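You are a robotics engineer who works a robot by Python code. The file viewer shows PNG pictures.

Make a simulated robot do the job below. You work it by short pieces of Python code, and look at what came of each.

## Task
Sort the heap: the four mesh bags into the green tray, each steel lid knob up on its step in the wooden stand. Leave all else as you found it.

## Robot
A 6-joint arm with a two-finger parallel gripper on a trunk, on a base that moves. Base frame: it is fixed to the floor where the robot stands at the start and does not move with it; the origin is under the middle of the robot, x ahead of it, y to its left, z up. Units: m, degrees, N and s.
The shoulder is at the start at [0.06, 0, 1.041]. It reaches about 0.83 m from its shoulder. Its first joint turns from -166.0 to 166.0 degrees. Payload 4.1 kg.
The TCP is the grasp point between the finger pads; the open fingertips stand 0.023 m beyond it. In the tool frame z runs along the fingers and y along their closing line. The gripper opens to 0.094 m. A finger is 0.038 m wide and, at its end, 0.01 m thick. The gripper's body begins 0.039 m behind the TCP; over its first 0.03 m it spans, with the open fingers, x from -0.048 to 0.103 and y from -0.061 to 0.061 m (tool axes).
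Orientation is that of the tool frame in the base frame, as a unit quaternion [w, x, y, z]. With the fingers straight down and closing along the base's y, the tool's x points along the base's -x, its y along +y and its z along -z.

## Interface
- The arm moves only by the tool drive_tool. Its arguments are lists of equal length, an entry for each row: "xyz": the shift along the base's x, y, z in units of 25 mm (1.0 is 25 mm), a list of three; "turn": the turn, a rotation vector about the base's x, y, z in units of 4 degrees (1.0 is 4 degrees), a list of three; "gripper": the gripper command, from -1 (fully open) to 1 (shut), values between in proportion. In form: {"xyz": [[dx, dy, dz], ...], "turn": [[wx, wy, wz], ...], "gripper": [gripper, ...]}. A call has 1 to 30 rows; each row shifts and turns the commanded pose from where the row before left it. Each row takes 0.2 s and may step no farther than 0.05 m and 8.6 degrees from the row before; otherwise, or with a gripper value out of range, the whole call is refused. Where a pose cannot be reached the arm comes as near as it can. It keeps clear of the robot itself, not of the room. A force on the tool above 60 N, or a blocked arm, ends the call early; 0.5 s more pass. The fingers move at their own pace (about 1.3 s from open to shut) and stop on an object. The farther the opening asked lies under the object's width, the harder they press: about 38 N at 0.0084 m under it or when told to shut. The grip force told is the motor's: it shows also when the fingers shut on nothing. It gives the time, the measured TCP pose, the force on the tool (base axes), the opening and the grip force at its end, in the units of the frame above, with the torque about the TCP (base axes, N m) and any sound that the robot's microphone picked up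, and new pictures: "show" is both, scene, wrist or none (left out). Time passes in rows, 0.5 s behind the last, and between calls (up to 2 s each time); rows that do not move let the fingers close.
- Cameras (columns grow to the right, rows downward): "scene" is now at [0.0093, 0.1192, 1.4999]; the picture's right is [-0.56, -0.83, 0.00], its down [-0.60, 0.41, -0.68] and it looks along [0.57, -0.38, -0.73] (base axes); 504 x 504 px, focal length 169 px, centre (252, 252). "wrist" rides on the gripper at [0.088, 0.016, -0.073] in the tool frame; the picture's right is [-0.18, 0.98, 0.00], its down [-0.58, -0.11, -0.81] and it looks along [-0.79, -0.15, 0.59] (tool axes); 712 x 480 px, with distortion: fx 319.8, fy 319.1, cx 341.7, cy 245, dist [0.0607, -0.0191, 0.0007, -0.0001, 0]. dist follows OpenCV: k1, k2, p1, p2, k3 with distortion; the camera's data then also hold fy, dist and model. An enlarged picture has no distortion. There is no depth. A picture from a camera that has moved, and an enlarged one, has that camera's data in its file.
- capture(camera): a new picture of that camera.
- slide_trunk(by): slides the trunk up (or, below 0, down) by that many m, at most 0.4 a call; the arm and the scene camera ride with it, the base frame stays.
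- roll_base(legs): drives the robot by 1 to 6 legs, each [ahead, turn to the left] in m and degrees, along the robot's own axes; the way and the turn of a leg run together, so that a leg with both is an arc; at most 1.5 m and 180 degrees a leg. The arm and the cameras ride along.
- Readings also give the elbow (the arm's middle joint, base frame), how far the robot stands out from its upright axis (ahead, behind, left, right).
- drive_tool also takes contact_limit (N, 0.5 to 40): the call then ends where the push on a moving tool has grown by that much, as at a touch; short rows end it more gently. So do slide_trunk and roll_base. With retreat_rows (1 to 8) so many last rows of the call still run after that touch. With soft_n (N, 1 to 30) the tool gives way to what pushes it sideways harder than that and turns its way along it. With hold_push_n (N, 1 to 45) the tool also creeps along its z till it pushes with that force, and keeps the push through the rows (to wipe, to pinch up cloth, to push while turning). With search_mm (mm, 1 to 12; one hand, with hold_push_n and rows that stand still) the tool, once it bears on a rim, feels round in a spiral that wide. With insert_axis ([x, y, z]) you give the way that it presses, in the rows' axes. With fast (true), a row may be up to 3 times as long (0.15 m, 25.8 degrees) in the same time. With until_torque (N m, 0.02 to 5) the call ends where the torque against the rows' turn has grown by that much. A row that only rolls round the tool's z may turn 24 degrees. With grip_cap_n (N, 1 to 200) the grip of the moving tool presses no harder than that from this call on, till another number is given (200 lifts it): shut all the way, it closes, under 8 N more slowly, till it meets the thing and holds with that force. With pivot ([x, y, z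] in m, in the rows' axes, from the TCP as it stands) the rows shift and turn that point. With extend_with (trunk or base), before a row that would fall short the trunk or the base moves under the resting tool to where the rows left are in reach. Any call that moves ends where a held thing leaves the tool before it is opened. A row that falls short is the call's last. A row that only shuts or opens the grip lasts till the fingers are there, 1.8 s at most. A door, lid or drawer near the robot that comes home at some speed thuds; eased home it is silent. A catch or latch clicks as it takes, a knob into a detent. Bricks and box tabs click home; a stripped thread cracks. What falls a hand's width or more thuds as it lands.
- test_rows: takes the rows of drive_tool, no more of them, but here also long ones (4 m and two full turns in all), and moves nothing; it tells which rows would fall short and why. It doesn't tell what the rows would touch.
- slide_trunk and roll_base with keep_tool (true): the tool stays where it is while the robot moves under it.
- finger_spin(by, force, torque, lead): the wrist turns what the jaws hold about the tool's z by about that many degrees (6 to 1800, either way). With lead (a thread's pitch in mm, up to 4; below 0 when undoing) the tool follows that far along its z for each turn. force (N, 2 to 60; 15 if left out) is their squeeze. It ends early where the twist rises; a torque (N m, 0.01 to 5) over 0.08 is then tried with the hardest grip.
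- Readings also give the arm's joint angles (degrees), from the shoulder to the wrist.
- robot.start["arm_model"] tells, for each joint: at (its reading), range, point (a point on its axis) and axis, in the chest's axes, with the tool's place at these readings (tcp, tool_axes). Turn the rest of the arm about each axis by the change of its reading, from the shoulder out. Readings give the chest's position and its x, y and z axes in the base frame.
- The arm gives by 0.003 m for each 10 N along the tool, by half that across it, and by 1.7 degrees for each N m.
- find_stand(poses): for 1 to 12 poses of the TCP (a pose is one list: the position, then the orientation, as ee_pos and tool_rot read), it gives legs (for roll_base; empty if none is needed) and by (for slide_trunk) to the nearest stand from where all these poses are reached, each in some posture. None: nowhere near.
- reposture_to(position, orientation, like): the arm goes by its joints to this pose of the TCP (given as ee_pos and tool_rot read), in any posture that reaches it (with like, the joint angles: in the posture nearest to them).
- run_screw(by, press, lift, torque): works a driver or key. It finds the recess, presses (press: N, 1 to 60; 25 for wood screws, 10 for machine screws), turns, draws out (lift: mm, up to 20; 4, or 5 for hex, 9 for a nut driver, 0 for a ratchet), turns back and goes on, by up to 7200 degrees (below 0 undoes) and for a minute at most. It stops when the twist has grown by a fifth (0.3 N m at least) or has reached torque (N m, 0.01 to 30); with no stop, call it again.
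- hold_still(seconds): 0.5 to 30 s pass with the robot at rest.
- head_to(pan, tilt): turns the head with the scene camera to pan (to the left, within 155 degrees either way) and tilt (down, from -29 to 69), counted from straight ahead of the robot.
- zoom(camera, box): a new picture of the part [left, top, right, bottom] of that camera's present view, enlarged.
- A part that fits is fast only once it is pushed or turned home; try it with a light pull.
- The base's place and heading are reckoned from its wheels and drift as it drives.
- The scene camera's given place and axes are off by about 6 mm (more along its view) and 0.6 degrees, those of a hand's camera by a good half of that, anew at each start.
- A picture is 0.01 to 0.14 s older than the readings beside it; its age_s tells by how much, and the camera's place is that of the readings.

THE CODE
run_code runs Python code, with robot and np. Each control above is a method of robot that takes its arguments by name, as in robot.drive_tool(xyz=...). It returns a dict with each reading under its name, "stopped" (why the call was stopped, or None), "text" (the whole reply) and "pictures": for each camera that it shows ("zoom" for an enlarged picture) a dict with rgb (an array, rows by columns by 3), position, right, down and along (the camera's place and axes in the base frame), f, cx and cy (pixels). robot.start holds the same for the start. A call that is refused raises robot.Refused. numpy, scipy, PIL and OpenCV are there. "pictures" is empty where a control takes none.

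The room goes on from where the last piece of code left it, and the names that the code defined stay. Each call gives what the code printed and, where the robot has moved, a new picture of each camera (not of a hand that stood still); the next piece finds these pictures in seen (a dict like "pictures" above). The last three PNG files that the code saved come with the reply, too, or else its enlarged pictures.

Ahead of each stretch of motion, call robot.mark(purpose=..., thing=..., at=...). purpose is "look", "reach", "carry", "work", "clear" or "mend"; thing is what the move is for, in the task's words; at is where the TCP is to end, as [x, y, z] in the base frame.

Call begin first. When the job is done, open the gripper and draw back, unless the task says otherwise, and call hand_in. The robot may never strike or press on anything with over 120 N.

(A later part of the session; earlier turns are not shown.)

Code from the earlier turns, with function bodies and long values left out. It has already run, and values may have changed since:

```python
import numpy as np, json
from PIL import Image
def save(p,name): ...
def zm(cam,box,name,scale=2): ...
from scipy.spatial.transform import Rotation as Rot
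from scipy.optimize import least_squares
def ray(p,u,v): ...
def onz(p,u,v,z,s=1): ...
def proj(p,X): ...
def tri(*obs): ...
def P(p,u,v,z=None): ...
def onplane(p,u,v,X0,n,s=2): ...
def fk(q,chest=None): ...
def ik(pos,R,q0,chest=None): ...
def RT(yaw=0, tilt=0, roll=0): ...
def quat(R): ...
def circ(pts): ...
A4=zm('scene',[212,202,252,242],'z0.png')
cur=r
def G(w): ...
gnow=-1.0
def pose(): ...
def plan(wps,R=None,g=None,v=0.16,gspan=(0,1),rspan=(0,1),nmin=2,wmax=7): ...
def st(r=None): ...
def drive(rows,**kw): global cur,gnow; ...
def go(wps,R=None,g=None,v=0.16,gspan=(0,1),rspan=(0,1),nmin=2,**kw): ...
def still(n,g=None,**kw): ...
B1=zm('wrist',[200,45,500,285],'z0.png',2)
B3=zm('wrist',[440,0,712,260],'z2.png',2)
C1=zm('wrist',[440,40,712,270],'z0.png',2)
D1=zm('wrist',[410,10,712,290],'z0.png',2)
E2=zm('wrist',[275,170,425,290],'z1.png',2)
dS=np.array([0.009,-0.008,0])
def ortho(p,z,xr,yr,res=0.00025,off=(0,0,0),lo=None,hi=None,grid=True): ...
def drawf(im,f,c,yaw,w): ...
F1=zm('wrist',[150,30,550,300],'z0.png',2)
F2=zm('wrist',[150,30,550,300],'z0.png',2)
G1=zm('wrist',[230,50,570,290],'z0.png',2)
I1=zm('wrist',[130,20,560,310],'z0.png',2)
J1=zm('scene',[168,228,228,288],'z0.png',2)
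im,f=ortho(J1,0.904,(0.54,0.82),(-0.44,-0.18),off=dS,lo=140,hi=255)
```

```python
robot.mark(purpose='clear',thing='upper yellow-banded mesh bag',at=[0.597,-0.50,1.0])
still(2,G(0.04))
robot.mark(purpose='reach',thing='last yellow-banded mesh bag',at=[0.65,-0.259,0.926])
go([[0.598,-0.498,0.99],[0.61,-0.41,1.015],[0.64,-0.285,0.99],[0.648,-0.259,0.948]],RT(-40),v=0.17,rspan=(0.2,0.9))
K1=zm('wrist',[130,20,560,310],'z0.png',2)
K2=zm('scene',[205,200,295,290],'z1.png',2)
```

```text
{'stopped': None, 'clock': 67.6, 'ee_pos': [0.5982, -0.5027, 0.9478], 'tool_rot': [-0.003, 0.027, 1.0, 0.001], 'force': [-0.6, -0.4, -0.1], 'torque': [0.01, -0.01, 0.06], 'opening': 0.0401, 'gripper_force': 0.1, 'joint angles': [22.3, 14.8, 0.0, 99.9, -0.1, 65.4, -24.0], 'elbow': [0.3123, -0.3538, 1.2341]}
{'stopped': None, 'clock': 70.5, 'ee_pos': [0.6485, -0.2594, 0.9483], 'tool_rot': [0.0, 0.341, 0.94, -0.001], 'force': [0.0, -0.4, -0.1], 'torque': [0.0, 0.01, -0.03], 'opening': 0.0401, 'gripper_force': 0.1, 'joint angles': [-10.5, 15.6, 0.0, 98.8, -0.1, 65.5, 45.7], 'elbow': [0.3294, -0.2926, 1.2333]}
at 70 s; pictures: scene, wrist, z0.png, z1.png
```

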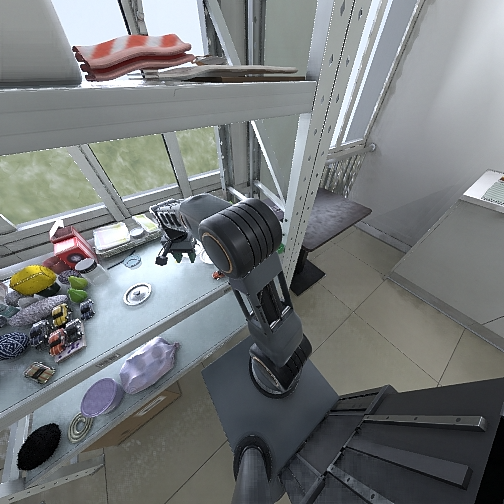

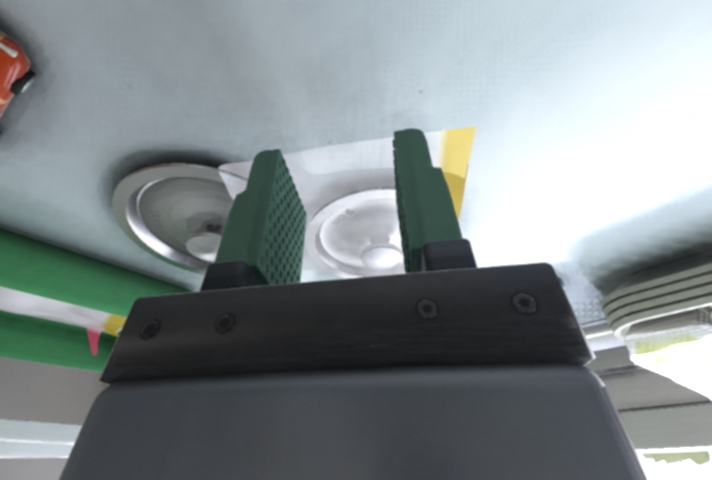

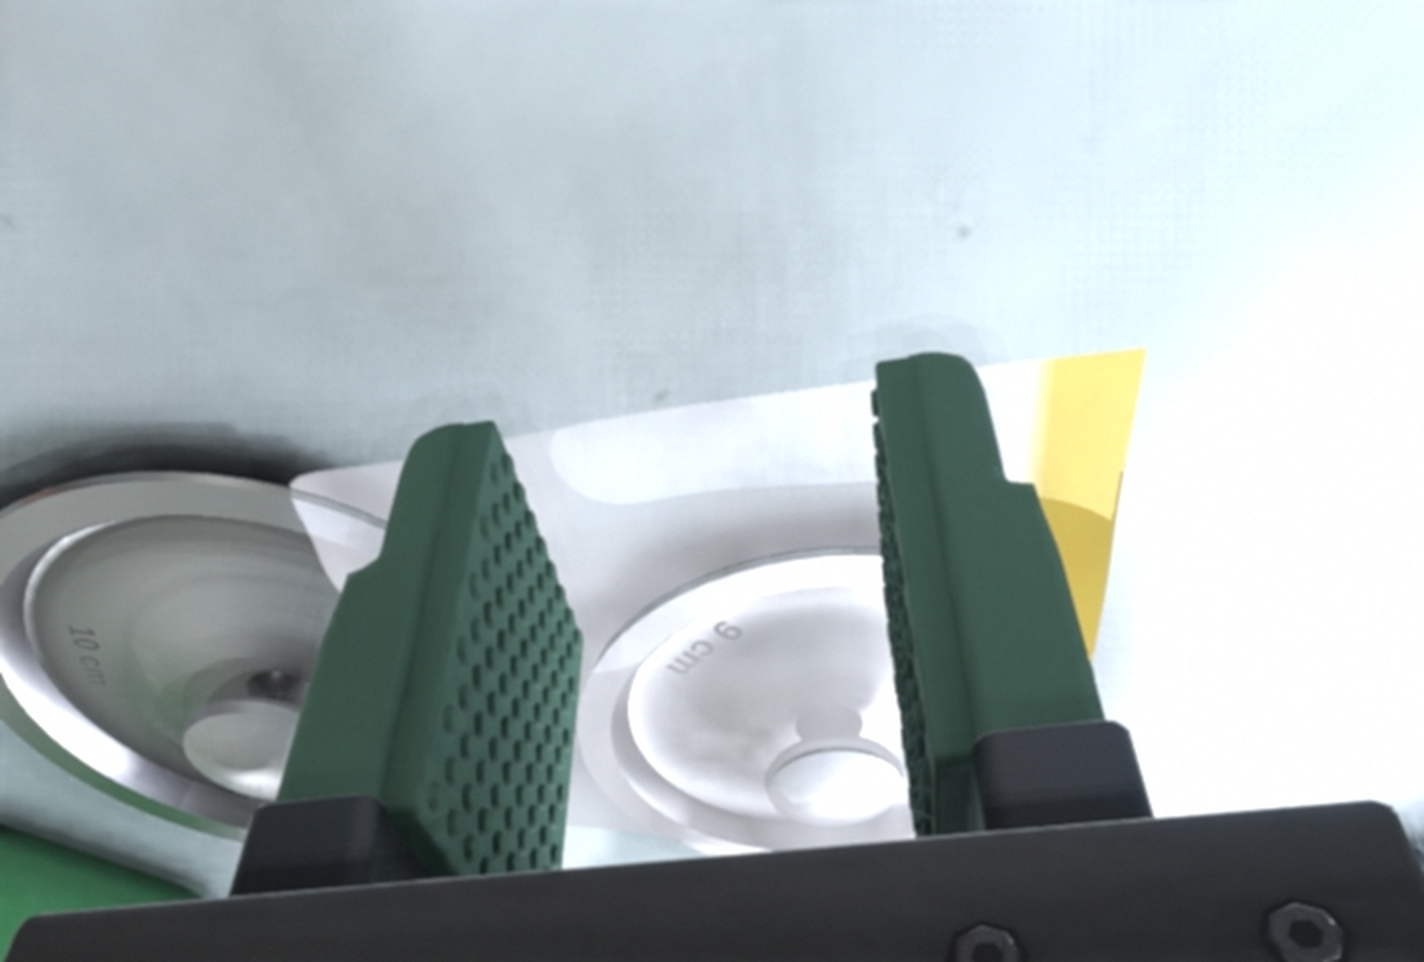

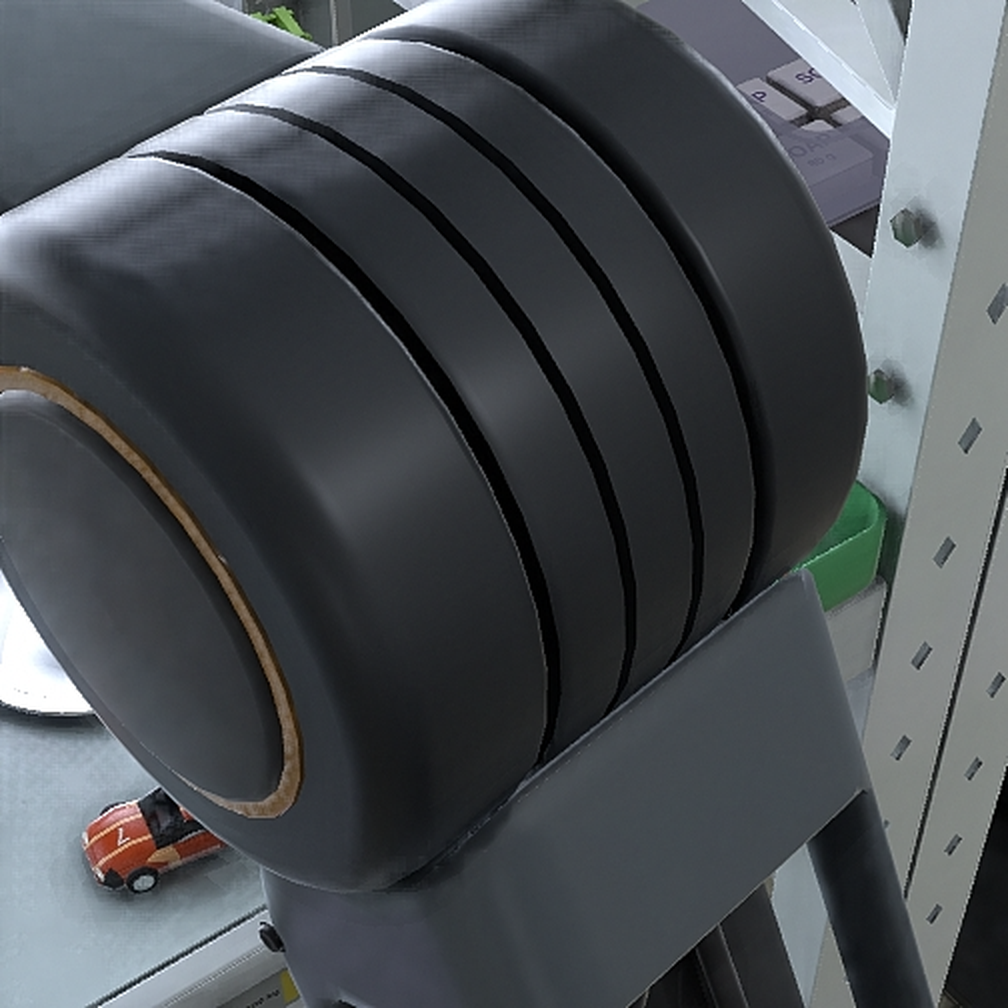

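```python
camT=np.array([0.088,0.016,-0.073])
# nominal camera in the tool frame, from the present pose
p,R=pose()
Rc0=R.inv().as_matrix()@np.array([K1['right'],K1['down'],K1['along']]).T; tc0=R.inv().apply(np.array(K1['position'])-p);print(tc0,Rc0.T)
def corr(pic,c):
    Rc=np.array([pic['right'],pic['down'],pic['along']]).T;Rt=Rc@Rc0.T
    Rn=Rc@Rot.from_rotvec(c[3:6]).as_matrix();q=dict(pic);q['position']=np.array(pic['position'])+Rt@c[:3]
    q['right'],q['down'],q['along']=Rn.T;return q
def toolpose(pic):
    Rc=np.array([pic['right'],pic['down'],pic['along']]).T;Rt=Rc@Rc0.T;return np.array(pic['position'])-Rt@tc0,Rt
specks={0:[(K1,660,397),(B1,1052,368),(F1,1335,580),(G1,1160,303),(B3,420,502)],1:[(K1,964,232),(G1,1379,320)],2:[(K1,3,222),(F1,1177,143),(F2,1252,203),(B3,243,140)],3:[(F1,1240,95),(F2,1327,152),(B3,281,103)]}
fing=[(F1,0.0405,[(458,419,.019,-1),(555,655,-.019,-1),(876,355,.019,1)]),(B1,0.0941,[(157,453,.019,-1),(313,710,-.019,-1),(1215,292,.019,1)]),(K1,0.0401,[(493,422,.019,-1),(583,640,-.019,-1),(877,363,.019,1)]),(F2,0.0033,[(635,392,.019,-1),(685,381,.019,1)])]
rims={10:[(B1,[(286,335),(540,117),(838,370),(560,586),(400,160),(750,205)]),(G1,[(700,70),(500,140),(420,250),(870,140),(952,290),(900,430)]),(F2,[(368,680),(400,570),(470,500),(1125,660),(1100,560),(420,790)]),(K1,[(160,475),(20,507),(330,503),(60,745),(200,815)]),(D1,[(770,520),(940,636),(830,380),(1000,215),(1225,143),(830,615)])],
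 9:[(B1,[(1101,620),(920,498),(697,645),(870,774),(1030,522)]),(G1,[(1010,442),(1178,560),(1120,465),(880,475)]),(K1,[(860,553),(700,582),(595,665),(640,820),(750,850)]),(I1,[(660,338),(480,300),(380,215),(830,297),(560,330)])]}
def res(x,show=False):
    c=x[:6];e,z0,zr=x[6:9];out=list(c[:3]/0.0035)+list(c[3:]/0.007)+[(e-0.0007)/0.001,(z0-0.901)/0.002,(zr-0.908)/0.002]
    for k,obs in specks.items():
        X=np.r_[x[9+2*k:11+2*k],z0];rr=[(onz(corr(pc,c),u,v,z0,2)-X)[:2] for pc,u,v in obs];out+=list(np.ravel(rr)/0.001)
        if show:print('speck',X,np.round(np.array(rr)*1000,1).tolist())
    for pc,w,pts in fing:
        t,Rt=toolpose(pc)
        for u,v,sx,sy in pts:
            d=proj(corr(pc,c),t+Rt@np.array([sx,sy*(w/2+e),0.023]))[0]*2-[u,v];out+=list(d/(pc['f']*2/0.12*0.0005))
            if show:print('f',d.round(1),end=' ')
    for i,(k,ob) in enumerate(rims.items()):
        cx,cy,rad=x[17+3*i:20+3*i]
        for pc,pts in ob:
            rr=[np.linalg.norm(onz(corr(pc,c),u,v,zr,2)[:2]-[cx,cy])-rad for u,v in pts];out+=list(np.array(rr)/0.0012)
            if show:print('\nrim',k,np.round(np.array(rr)*1000,1),end='')
    return np.array(out)
x0=np.r_[np.zeros(6),0.0007,0.901,0.908,[.64,-.26,.65,-.22,.57,-.28,.56,-.28],[.624,-.355,.05,.708,-.298,.045]]
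s=least_squares(res,x0,loss='soft_l1',x_scale=0.001);res(s.x,True);print('\n',s.x,np.degrees(s.x[3:6]));CAL=s.x[:6]
```

```text
[ 0.0876  0.0148 -0.0716] [[-0.1839  0.9828 -0.002 ]
 [-0.5813 -0.1105 -0.8062]
 [-0.7927 -0.1471  0.5916]]
speck [ 0.6429 -0.264   0.9001] [[0.3, 0.2], [0.3, -0.5], [-1.2, 0.9], [-0.1, -0.2], [0.3, -0.2]]
speck [ 0.6563 -0.223   0.9001] [[0.4, 0.4], [-0.4, -0.4]]
speck [ 0.5687 -0.2944  0.9001] [[-0.1, -0.3], [-0.3, 1.2], [0.2, -0.2], [0.2, -0.3]]
speck [ 0.5649 -0.2882  0.9001] [[-0.2, 0.8], [0.5, -0.5], [-0.2, -0.2]]
f [-0.9 -1.1] f [1.2 4.9] f [-2.5 -1.8] f [-0.1  0.2] f [ 4.5 -0.4] f [-0.3 -3. ] f [-0.9 -0.7] f [1.  6.8] f [-0.6 -1.5] f [-2.3 -1.5] f [1.5 1.1] 
rim 10 [ 2.   0.4 -0.5  0.3 -0.1 -1.8]
rim 10 [-0.3 -0.2 -1.  -1.8  0.8  1.3]
rim 10 [1.5 1.  0.7 0.3 0.4 1.7]
rim 10 [-0.1 -0.3 -0.2 -3.3 -4.1]
rim 10 [-0.7 -0.  -0.7  2.8  0.4 -0.9]
rim 9 [ 0.2 -0.8 -0.1  0.7 -0.7]
rim 9 [-0.2  1.  -0.3 -0.7]
rim 9 [ 0.   0.9  1.1  0.7 -3.8]
rim 9 [-1.   1.1  0.2 -1.   0.4]
 [ 0.0004  0.0012 -0.0053  0.0067 -0.0051 -0.0087  0.0011  0.9001  0.9048
  0.6429 -0.264   0.6563 -0.223   0.5687 -0.2944  0.5649 -0.2882  0.6284
 -0.3555  0.0513  0.7119 -0.2988  0.0467] [ 0.3825 -0.2927 -0.4966]
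at 70 s; pictures: none, as the robot has not moved
```

```python
go([[0.651,-0.261,0.932],[0.651,-0.261,0.918]],RT(-40),v=0.03,contact_limit=2.5)
if 0.922<cur['ee_pos'][2]<0.928:
    robot.mark(purpose='work',thing='last yellow-banded mesh bag',at=cur['ee_pos'])
    drive(dict(xyz=[[0,0,0]]*4,turn=[[0,0,0]]*4,gripper=[gnow]*2+[1]*2),hold_push_n=4.5)
```

```text
{'stopped': "stopped in row 7: the force on the tool changed by as much as was asked; the commanded pose now lies on the row's line, as far along as the tool got", 'clock': 72.4, 'ee_pos': [0.6509, -0.2625, 0.9249], 'tool_rot': [0.002, 0.341, 0.94, 0.0], 'force': [0.7, -0.3, 2.2], 'torque': [-0.03, -0.01, 0.0], 'opening': 0.0401, 'gripper_force': 0.0, 'joint angles': [-10.2, 17.5, 0.0, 100.5, -0.1, 61.9, 45.3], 'elbow': [0.3387, -0.2939, 1.2259]}
{'stopped': None, 'clock': 78.2, 'ee_pos': [0.6512, -0.2623, 0.9248], 'tool_rot': [0.0, 0.34, 0.94, 0.001], 'force': [-0.8, 0.9, 4.3], 'torque': [-0.06, -0.04, -0.02], 'opening': 0.0036, 'gripper_force': 8.8, 'joint angles': [-10.1, 17.6, 0.0, 100.4, 0.1, 61.9, 45.2], 'elbow': [0.3387, -0.2939, 1.2259]}
at 78 s; pictures: scene, wrist
```

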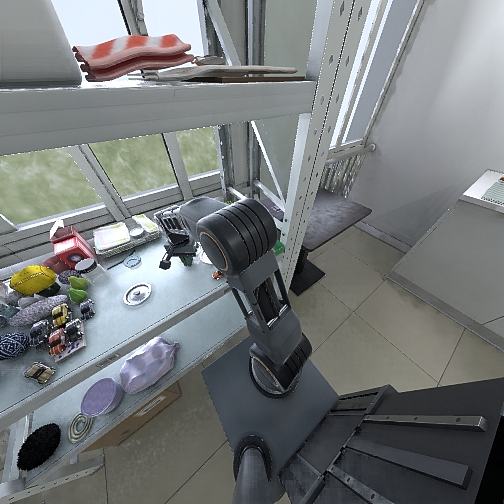

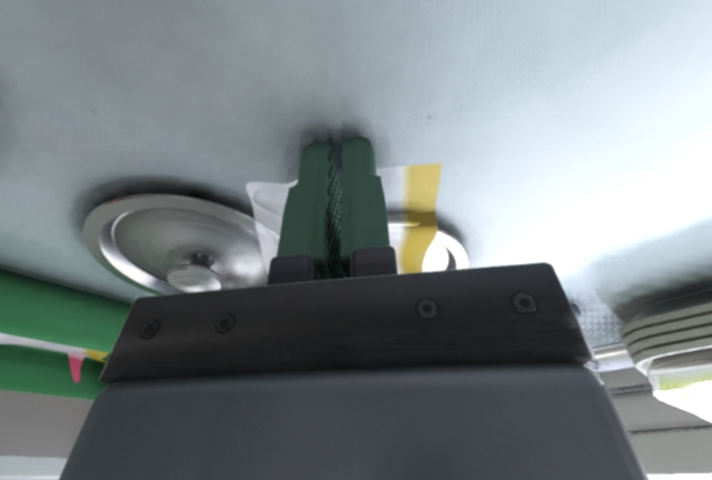

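```python
robot.mark(purpose='carry',thing='last yellow-banded mesh bag',at=[0.53,-0.50,0.955])
go([[0.653,-0.264,0.975],[0.635,-0.285,1.03]],RT(-35),v=0.11)
K3=zm('scene',[155,205,235,285],'z1.png',2)
```

```text
{'stopped': None, 'clock': 80.1, 'ee_pos': [0.636, -0.283, 1.0284], 'tool_rot': [0.002, 0.305, 0.952, 0.0], 'force': [-0.7, 0.3, 0.7], 'torque': [-0.01, -0.01, -0.02], 'opening': 0.0035, 'gripper_force': 9.2, 'joint angles': [-7.5, 10.2, 0.0, 92.2, -0.1, 77.5, 38.2], 'elbow': [0.3, -0.3011, 1.2431]}
at 80 s; pictures: scene, wrist, z1.png
```

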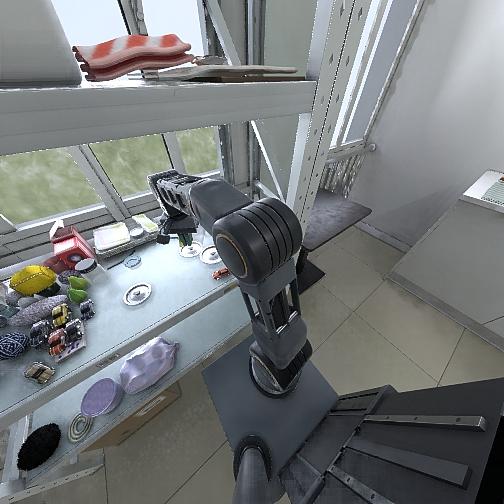

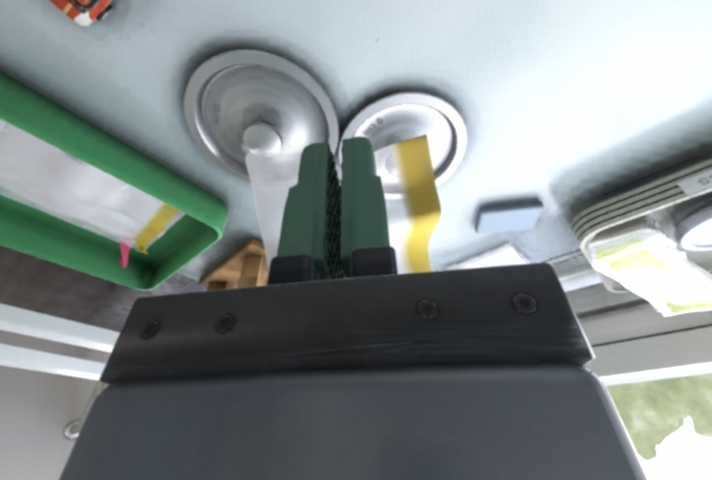

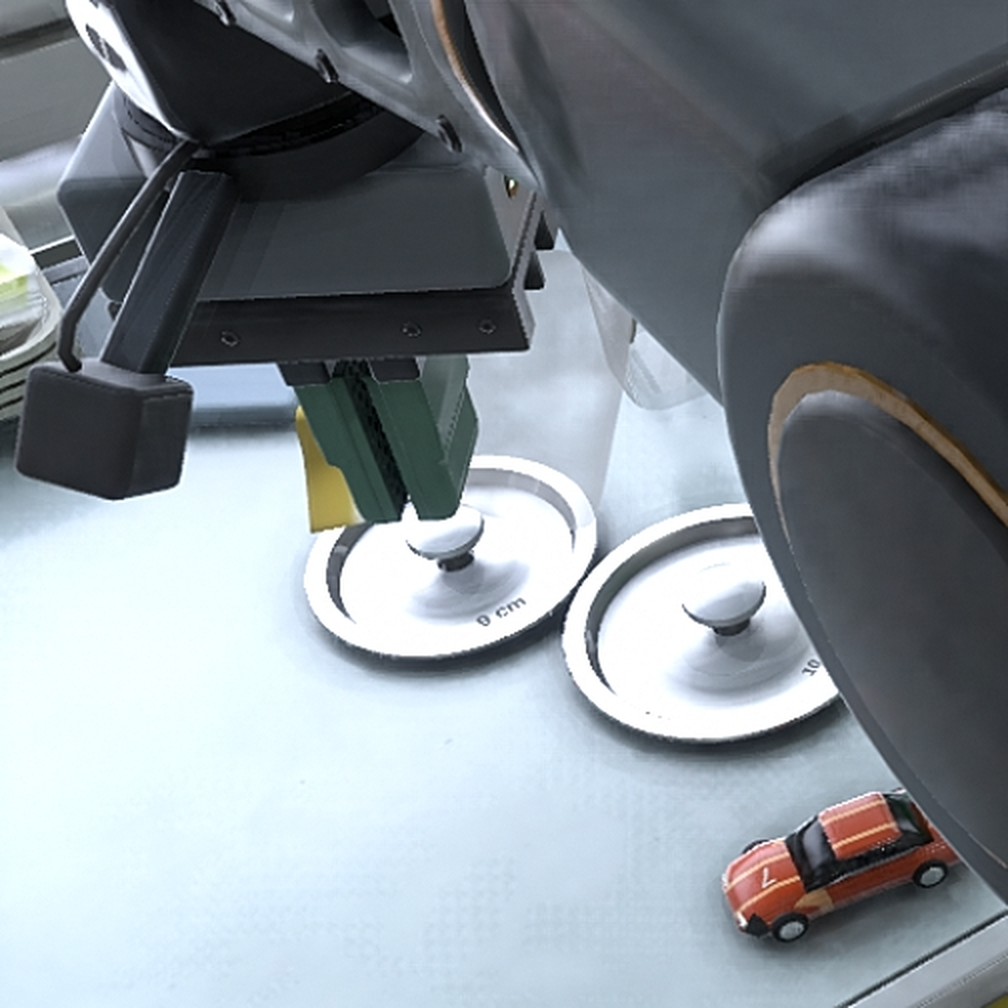

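```python
K4=zm('wrist',[165,25,490,225],'z2.png',2)
go([[0.57,-0.36,1.035],[0.522,-0.46,1.03],[0.515,-0.503,0.995],[0.515,-0.503,0.951]],RT(-8),v=0.17,rspan=(0,0.7))
H1=zm('scene',[205,200,285,280],'z0.png',2)
```

```text
{'stopped': None, 'clock': 82.9, 'ee_pos': [0.513, -0.5044, 0.9526], 'tool_rot': [0.0, 0.068, 0.998, -0.001], 'force': [0.0, -0.3, 0.4], 'torque': [0.03, 0.0, 0.01], 'opening': 0.0035, 'gripper_force': 8.1, 'joint angles': [28.6, 2.1, 0.0, 115.3, -0.1, 62.6, -25.4], 'elbow': [0.249, -0.3277, 1.2531]}
at 83 s; pictures: scene, wrist, z2.png, z0.png
```

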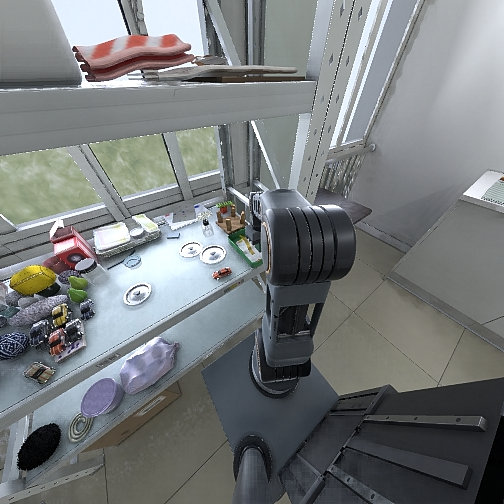

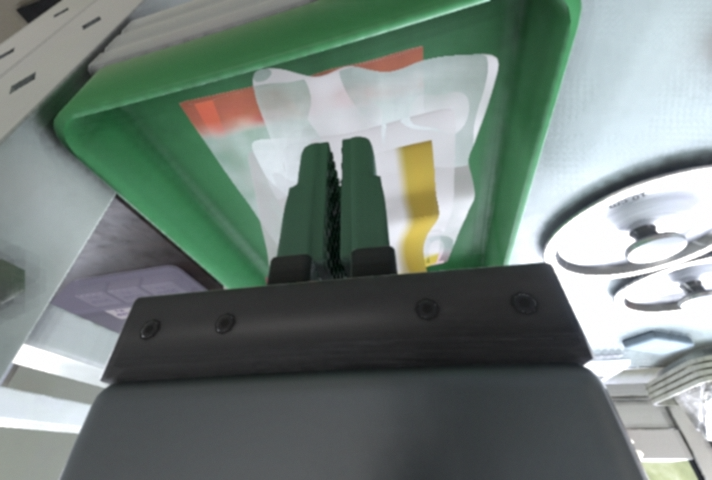

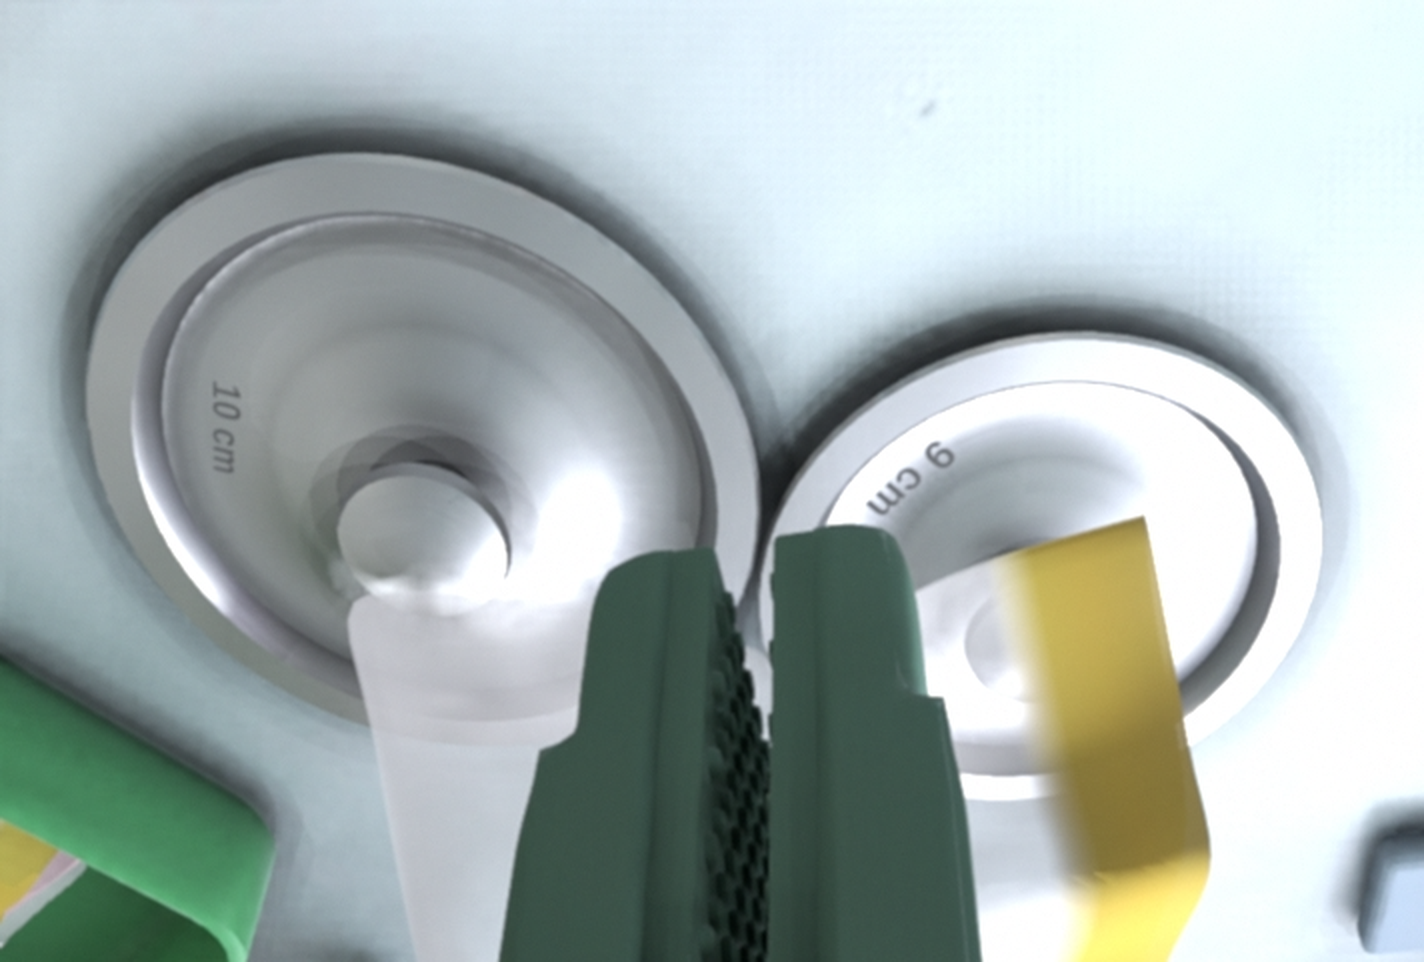

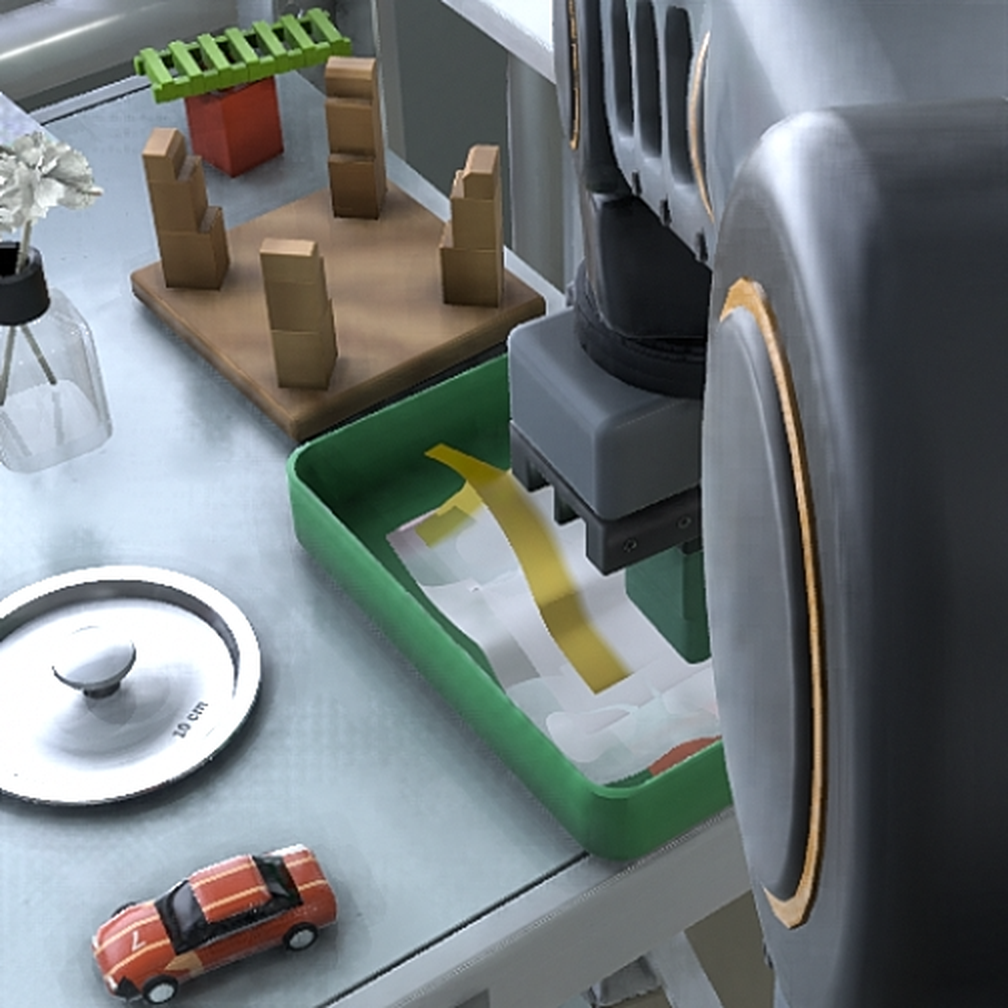

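```python
def sp(m,ang,rk,side,hk):
    cx,cy,phi,zb,w,Ro,r1,r2,r3,h1,h2,h3=m;a=np.radians(ang+phi);r=dict(o=Ro,r1=r1,r2=r2,r3=r3)[rk];h=[0,h1,h2,h3][hk]
    return np.array([cx+r*np.cos(a)-side*w*np.sin(a),cy+r*np.sin(a)+side*w*np.cos(a),zb+h])
sA=[(45,'o',1,0,157,521),(45,'r1',1,0,264,526),(45,'r1',-1,0,281,470),(45,'o',1,1,139,409),(45,'r1',1,1,248,417),(45,'r1',-1,1,266,364),(45,'r2',1,1,220,413),(45,'o',1,2,121,311),(45,'r2',1,2,201,315),(45,'r2',-1,2,222,262),(45,'r3',1,2,171,311),(45,'o',1,3,108,256),(45,'o',-1,3,130,204),
(135,'o',-1,0,382,719),(135,'o',1,0,477,725),(135,'r1',1,0,497,659),(135,'o',-1,1,365,608),(135,'o',1,1,466,612),(135,'o',-1,2,352,510),(135,'o',1,2,450,513),(135,'o',-1,3,343,455),(135,'o',1,3,445,457),
(225,'r1',-1,0,710,557),(225,'o',-1,0,819,561),(225,'r1',-1,1,705,444),(225,'o',-1,1,814,448),(225,'r2',-1,2,724,343),(225,'o',-1,2,811,348),(225,'o',-1,3,806,295),(225,'o',1,3,822,240),(225,'r3',-1,2,751,344),
(315,'r1',1,0,491,380),(315,'r1',-1,0,579,383),(315,'r1',1,1,480,265),(315,'r1',-1,1,570,268),(315,'r2',1,2,475,154),(315,'r2',-1,2,565,157),(315,'o',1,3,481,62),(315,'o',-1,3,571,64)]
sE=[(135,'o',1,0,937,286),(135,'o',1,1,951,468),(135,'o',1,2,963,645),(135,'o',1,3,971,742),(135,'o',-1,0,1063,345),(135,'o',-1,1,1084,527),(135,'o',-1,2,1105,702),(135,'o',-1,3,1116,797),(135,'r1',1,0,825,390),(135,'r1',1,1,833,570),(135,'r2',1,2,867,719),(135,'r3',1,2,896,700),(225,'r1',-1,0,414,451),(225,'r1',-1,1,398,626),(225,'r2',-1,2,340,780),(315,'r1',-1,0,459,745),(315,'r1',1,0,570,783)]
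rims[10][3]=(K1,[(160,475),(20,507),(330,503)]);rims[9][2]=(K1,[(860,553),(700,582),(595,665),(640,820)])
rims[10].append((K4,[(360,154),(87,400),(140,240),(560,205),(720,390),(757,530),(200,650),(480,746)]))
rims[9].append((K4,[(1085,337),(900,385),(790,510),(1250,390),(1322,540),(1260,690),(1010,799)]))
specks[0].append((K4,927,108))
def res2(x,show=False):
    o=list(res(x[:23],show))+[(x[19]-0.05)/0.0002,(x[22]-0.045)/0.0002,(x[7]-0.901)/0.0007,(x[8]-0.908)/0.0007]
    m=x[23:35];ds=x[35:38]
    a=np.array([proj(A4,sp(m,*q[:4])-ds)[0]*2-q[4:] for q in sA]);b=np.array([proj(corr(E2,x[:6]),sp(m,*q[:4]))[0]*2-q[4:] for q in sE])
    if show: print('\n',np.abs(a).max(),a.std(),b.round(0).tolist())
    return np.r_[o,a.ravel()/2,b.ravel()/4,(ds-dS)/0.004,(m[3]-0.913)/0.002]
x1=np.r_[s.x,0.741,-0.52,0,0.913,.009,.064,.043,.048,.053,.027,.052,.07,dS]
s2=least_squares(res2,x1,loss='soft_l1',x_scale=0.001);res2(s2.x,True);print(s2.x[:23],'\nstand',s2.x[23:35],s2.x[35:]);CAL=s2.x[:6];SM=s2.x[23:35]
```

```text
speck [ 0.6429 -0.2637  0.9006] [[0.2, -0.0], [0.3, -0.4], [-1.6, 0.6], [-0.2, -0.1], [0.3, -0.1], [0.3, 0.1]]
speck [ 0.6561 -0.2227  0.9006] [[0.4, 0.2], [-0.4, -0.2]]
speck [ 0.5686 -0.2944  0.9006] [[0.3, -0.1], [-0.6, 1.0], [-0.2, -0.5], [0.4, -0.1]]
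speck [ 0.5647 -0.2883  0.9006] [[-0.4, 0.7], [0.3, -0.7], [0.1, 0.0]]
f [-0.1 -1.8] f [0.9 4.2] f [-1.8 -1.7] f [-0.5 -0.9] f [ 3.6 -1.2] f [ 0.3 -2.3] f [-0.2 -1.4] f [0.8 6.2] f [ 0.  -1.4] f [-1. -2.] f [1.9 0.9] 
rim 10 [ 0.9  0.2 -0.1 -0.  -0.6 -1.5]
rim 10 [-0.4 -0.5 -1.3 -1.9  0.7  1.3]
rim 10 [ 0.8  1.   1.1 -0.2  0.5  0.2]
rim 10 [ 0.9 -0.6  1.8]
rim 10 [ 0.3 -0.7  0.7  4.   0.9 -0.8]
rim 10 [ 0.5 -1.3 -0.4  1.7  0.3  2.1  2.9  1.2]
rim 9 [0.6 0.4 0.3 0.3 0.2]
rim 9 [0.9 1.1 0.4 0.7]
rim 9 [ 1.7  2.2  1.4 -0.8]
rim 9 [-0.4  1.6  0.5 -0.5  0.9]
rim 9 [-1.1 -0.6 -1.4 -0.8  0.1  1.9  2.3]
 4.332640602644005 1.9754842543142683 [[-3.0, -3.0], [-3.0, -0.0], [-2.0, -1.0], [-3.0, 0.0], [-0.0, -3.0], [-0.0, -2.0], [-1.0, -2.0], [-1.0, -1.0], [2.0, -0.0], [1.0, 1.0], [2.0, 1.0], [1.0, -3.0], [0.0, 1.0], [1.0, 4.0], [1.0, 6.0], [7.0, 3.0], [7.0, 2.0]]
[ 0.0006  0.0007 -0.0051  0.0045 -0.0006 -0.0087  0.0011  0.9006  0.9073
  0.6429 -0.2637  0.6561 -0.2227  0.5686 -0.2944  0.5647 -0.2883  0.6271
 -0.3552  0.051   0.7107 -0.2982  0.0459] 
stand [ 0.7409 -0.5255  0.2366  0.9185  0.0086  0.0626  0.0426  0.0475  0.0523
  0.0253  0.047   0.0581] [ 0.0044 -0.0106  0.0076]
at 83 s; pictures: none, as the robot has not moved
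```

```python
c1=corr(C1,CAL)
sets={'rimo':[(421,690),(470,560),(650,388),(900,247),(1220,178),(1400,218),(480,815),(690,870),(1000,805),(1300,655)],'rimi':[(488,690),(560,805),(700,838),(1000,770),(1250,620),(1380,400),(1150,262),(800,360)],'ktop':[(797,735),(860,650),(1000,612),(1075,635),(1000,745),(870,778)],'kbot':[(780,730),(830,640),(990,585),(1060,597)],'stem':[(795,610),(840,555),(900,538),(942,555)]}
for zr in (0.906,0.9075,0.909):
    c0,r0=circ([P(c1,*q,zr) for q in sets['rimo']]);print(zr,c0,r0)
    for k,v in sets.items():
        f=lambda x:[np.linalg.norm(P(c1,*q,x[0])[:2]-c0)-x[1] for q in v];ss=least_squares(f,[0.915,0.01]);print('  ',k,ss.x,(ss.fun*1000).round(1))
e2=corr(E2,CAL)
for z in(0.901,):
    a=P(e2,250,275,z);b=P(e2,1070,148,z);print(a,b);n=np.cross(b-a,[0,0,1]);print([onplane(e2,*q,a,n) for q in [(290,345),(700,285),(1100,228)]])
print(P(e2,1103,200,0.908),P(e2,1172,780,0.908))
```

```text
0.906 [ 0.6315 -0.0709] 0.04192398835300209
   rimo [0.906  0.0419] [ 0.5  0.6 -0.3  0.  -0.2 -0.6 -0.1 -0.5 -0.9  1.6]
   rimi [0.9055 0.0353] [ 0.5  0.2  0.4 -0.5 -0.  -0.1 -0.2 -0.3]
   ktop [0.9167 0.0112] [ 0.2  0.9 -0.6 -0.9  0.3  0.1]
   kbot [0.9139 0.0116] [ 0.5  0.5 -0.5 -0.4]
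   stem [0.9018 0.0061] [ 0.4  0.1 -0.3 -0.2]
0.9075 [ 0.6301 -0.0724] 0.04126311928038665
   rimo [0.9075 0.0413] [ 0.5  0.5 -0.3  0.  -0.2 -0.6 -0.1 -0.5 -0.9  1.6]
   rimi [0.907  0.0348] [ 0.5  0.2  0.4 -0.5 -0.  -0.1 -0.2 -0.3]
   ktop [0.918 0.011] [ 0.2  0.9 -0.6 -0.9  0.3  0.1]
   kbot [0.9153 0.0114] [ 0.5  0.5 -0.5 -0.4]
   stem [0.9034 0.006 ] [ 0.4  0.1 -0.3 -0.2]
0.909 [ 0.6287 -0.0739] 0.040602250207762695
   rimo [0.909  0.0406] [ 0.5  0.5 -0.3  0.  -0.2 -0.6 -0.1 -0.5 -0.9  1.5]
   rimi [0.9085 0.0342] [ 0.5  0.2  0.4 -0.5 -0.  -0.1 -0.2 -0.3]
   ktop [0.9193 0.0109] [ 0.1  0.9 -0.6 -0.8  0.3  0.1]
   kbot [0.9167 0.0112] [ 0.5  0.5 -0.5 -0.4]
   stem [0.9049 0.0059] [ 0.4  0.1 -0.3 -0.2]
[ 0.6899 -0.566   0.901 ] [ 0.691  -0.4718  0.901 ]
[array([ 0.69  , -0.5599,  0.9131]), array([ 0.6905, -0.5129,  0.9132]), array([ 0.6911, -0.4698,  0.9136])]
[ 0.6926 -0.4691  0.908 ] [ 0.8099 -0.4703  0.908 ]
at 83 s; pictures: none, as the robot has not moved
```

```python
robot.mark(purpose='clear',thing='last yellow-banded mesh bag',at=[0.515,-0.50,1.0])
still(2,G(0.038))
robot.mark(purpose='reach',thing='8 cm steel lid',at=[0.628,-0.074,0.934])
go([[0.516,-0.498,0.995],[0.545,-0.39,1.02],[0.61,-0.14,1.0],[0.626,-0.074,0.957]],RT(0),v=0.2,rspan=(0.15,0.9))
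L1=zm('wrist',[150,40,530,296],'z0.png',2)
L2=zm('scene',[205,200,295,290],'z1.png',2)
```

```text
{'stopped': None, 'clock': 84.1, 'ee_pos': [0.513, -0.5045, 0.9524], 'tool_rot': [0.0, 0.069, 0.998, -0.001], 'force': [0.8, -0.3, -0.1], 'torque': [-0.04, -0.01, 0.0], 'opening': 0.0386, 'gripper_force': 0.2, 'joint angles': [28.7, 2.1, 0.0, 115.3, -0.1, 62.6, -25.4], 'elbow': [0.249, -0.3277, 1.2531]}
{'stopped': None, 'clock': 87.8, 'ee_pos': [0.6254, -0.0739, 0.955], 'tool_rot': [0.0, 0.001, 1.0, -0.001], 'force': [-0.3, -0.5, 0.0], 'torque': [0.03, -0.01, 0.02], 'opening': 0.0386, 'gripper_force': 0.0, 'joint angles': [-33.7, 21.7, 0.0, 89.2, -0.1, 69.2, 29.1], 'elbow': [0.3373, -0.2316, 1.2214]}
at 88 s; pictures: scene, wrist, z0.png, z1.png
```

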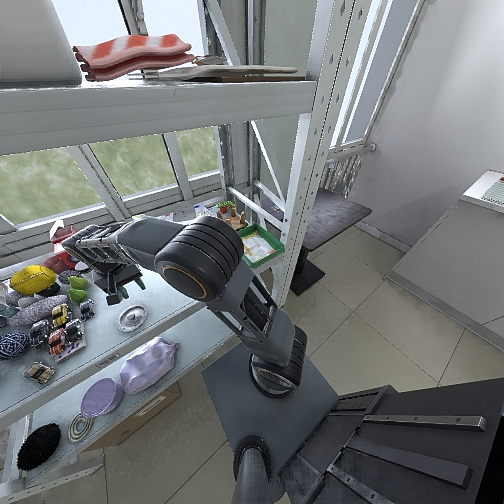

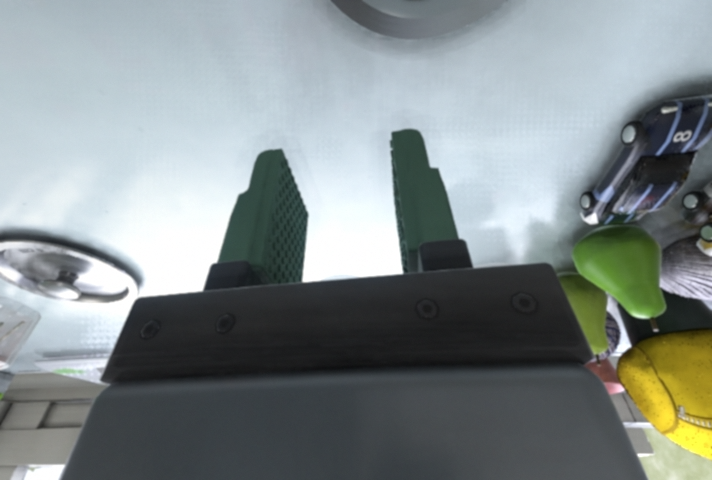

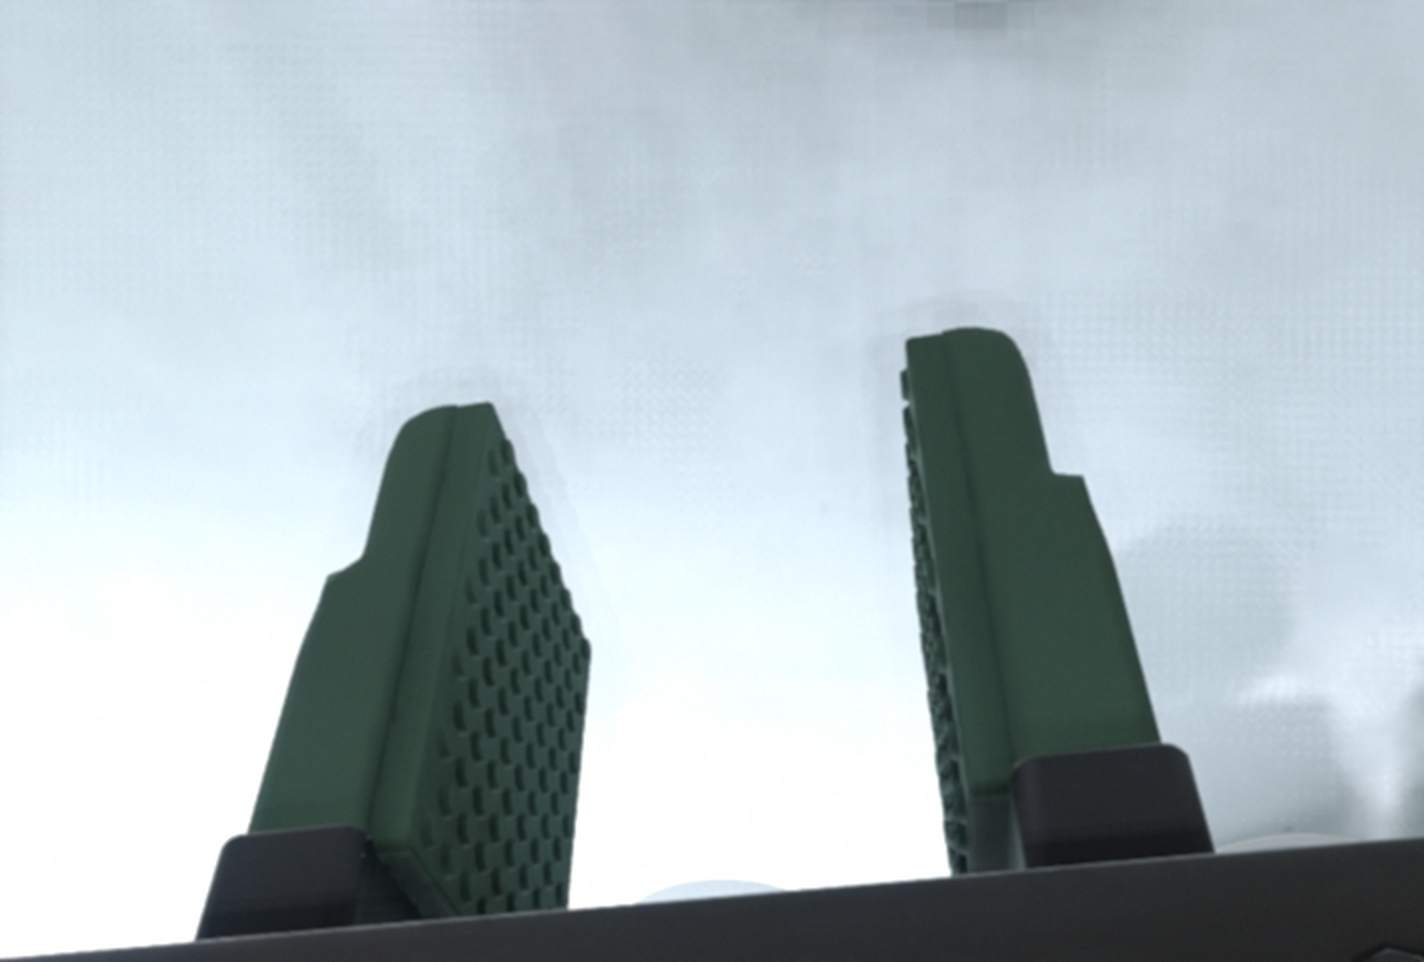

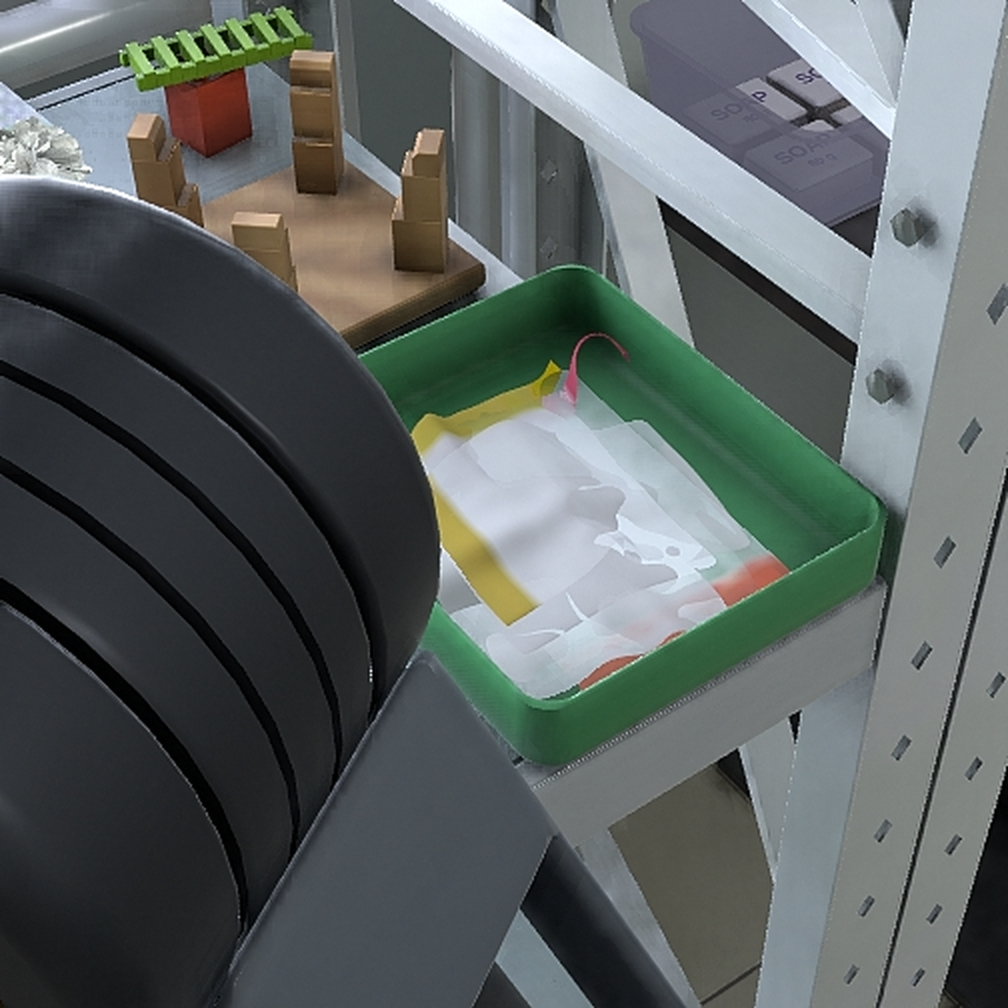

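```python
print(cur['text'])
M1=zm('scene',[102,289,162,349],'z0.png',2)
M2=zm('wrist',[300,0,540,100],'z1.png',2)
M3=zm('scene',[0,200,260,460],'z2.png',2)
```

```text
clock: 87.8
ee_pos: [0.6254, -0.0739, 0.955]
tool_rot: [0.0, 0.001, 1.0, -0.001]
force: [-0.3, -0.5, 0.0]
torque: [0.03, -0.01, 0.02]
opening: 0.0386
gripper_force: 0.0
joint angles: [-33.7, 21.7, 0.0, 89.2, -0.1, 69.2, 29.1]
elbow: [0.3373, -0.2316, 1.2214]
joints allow a turn about the tool's z of: [140.0, -200.0]
trunk travel left (down, up): [-0.371, 0.219]
robot x, y, heading: [0.1531, -0.2975, -4.3]
stands out: [0.508, 0.26, 0.316, 0.268]
chest position: [0.1488, -0.2978, 0.9415]
chest axes: [[0.9966, -0.0819, 0.0001], [0.0819, 0.9966, 0.0], [-0.0001, 0.0001, 1.0]]
head pan, tilt: [-34.2, 46.8]
at 88 s; pictures: z0.png, z1.png, z2.png
```

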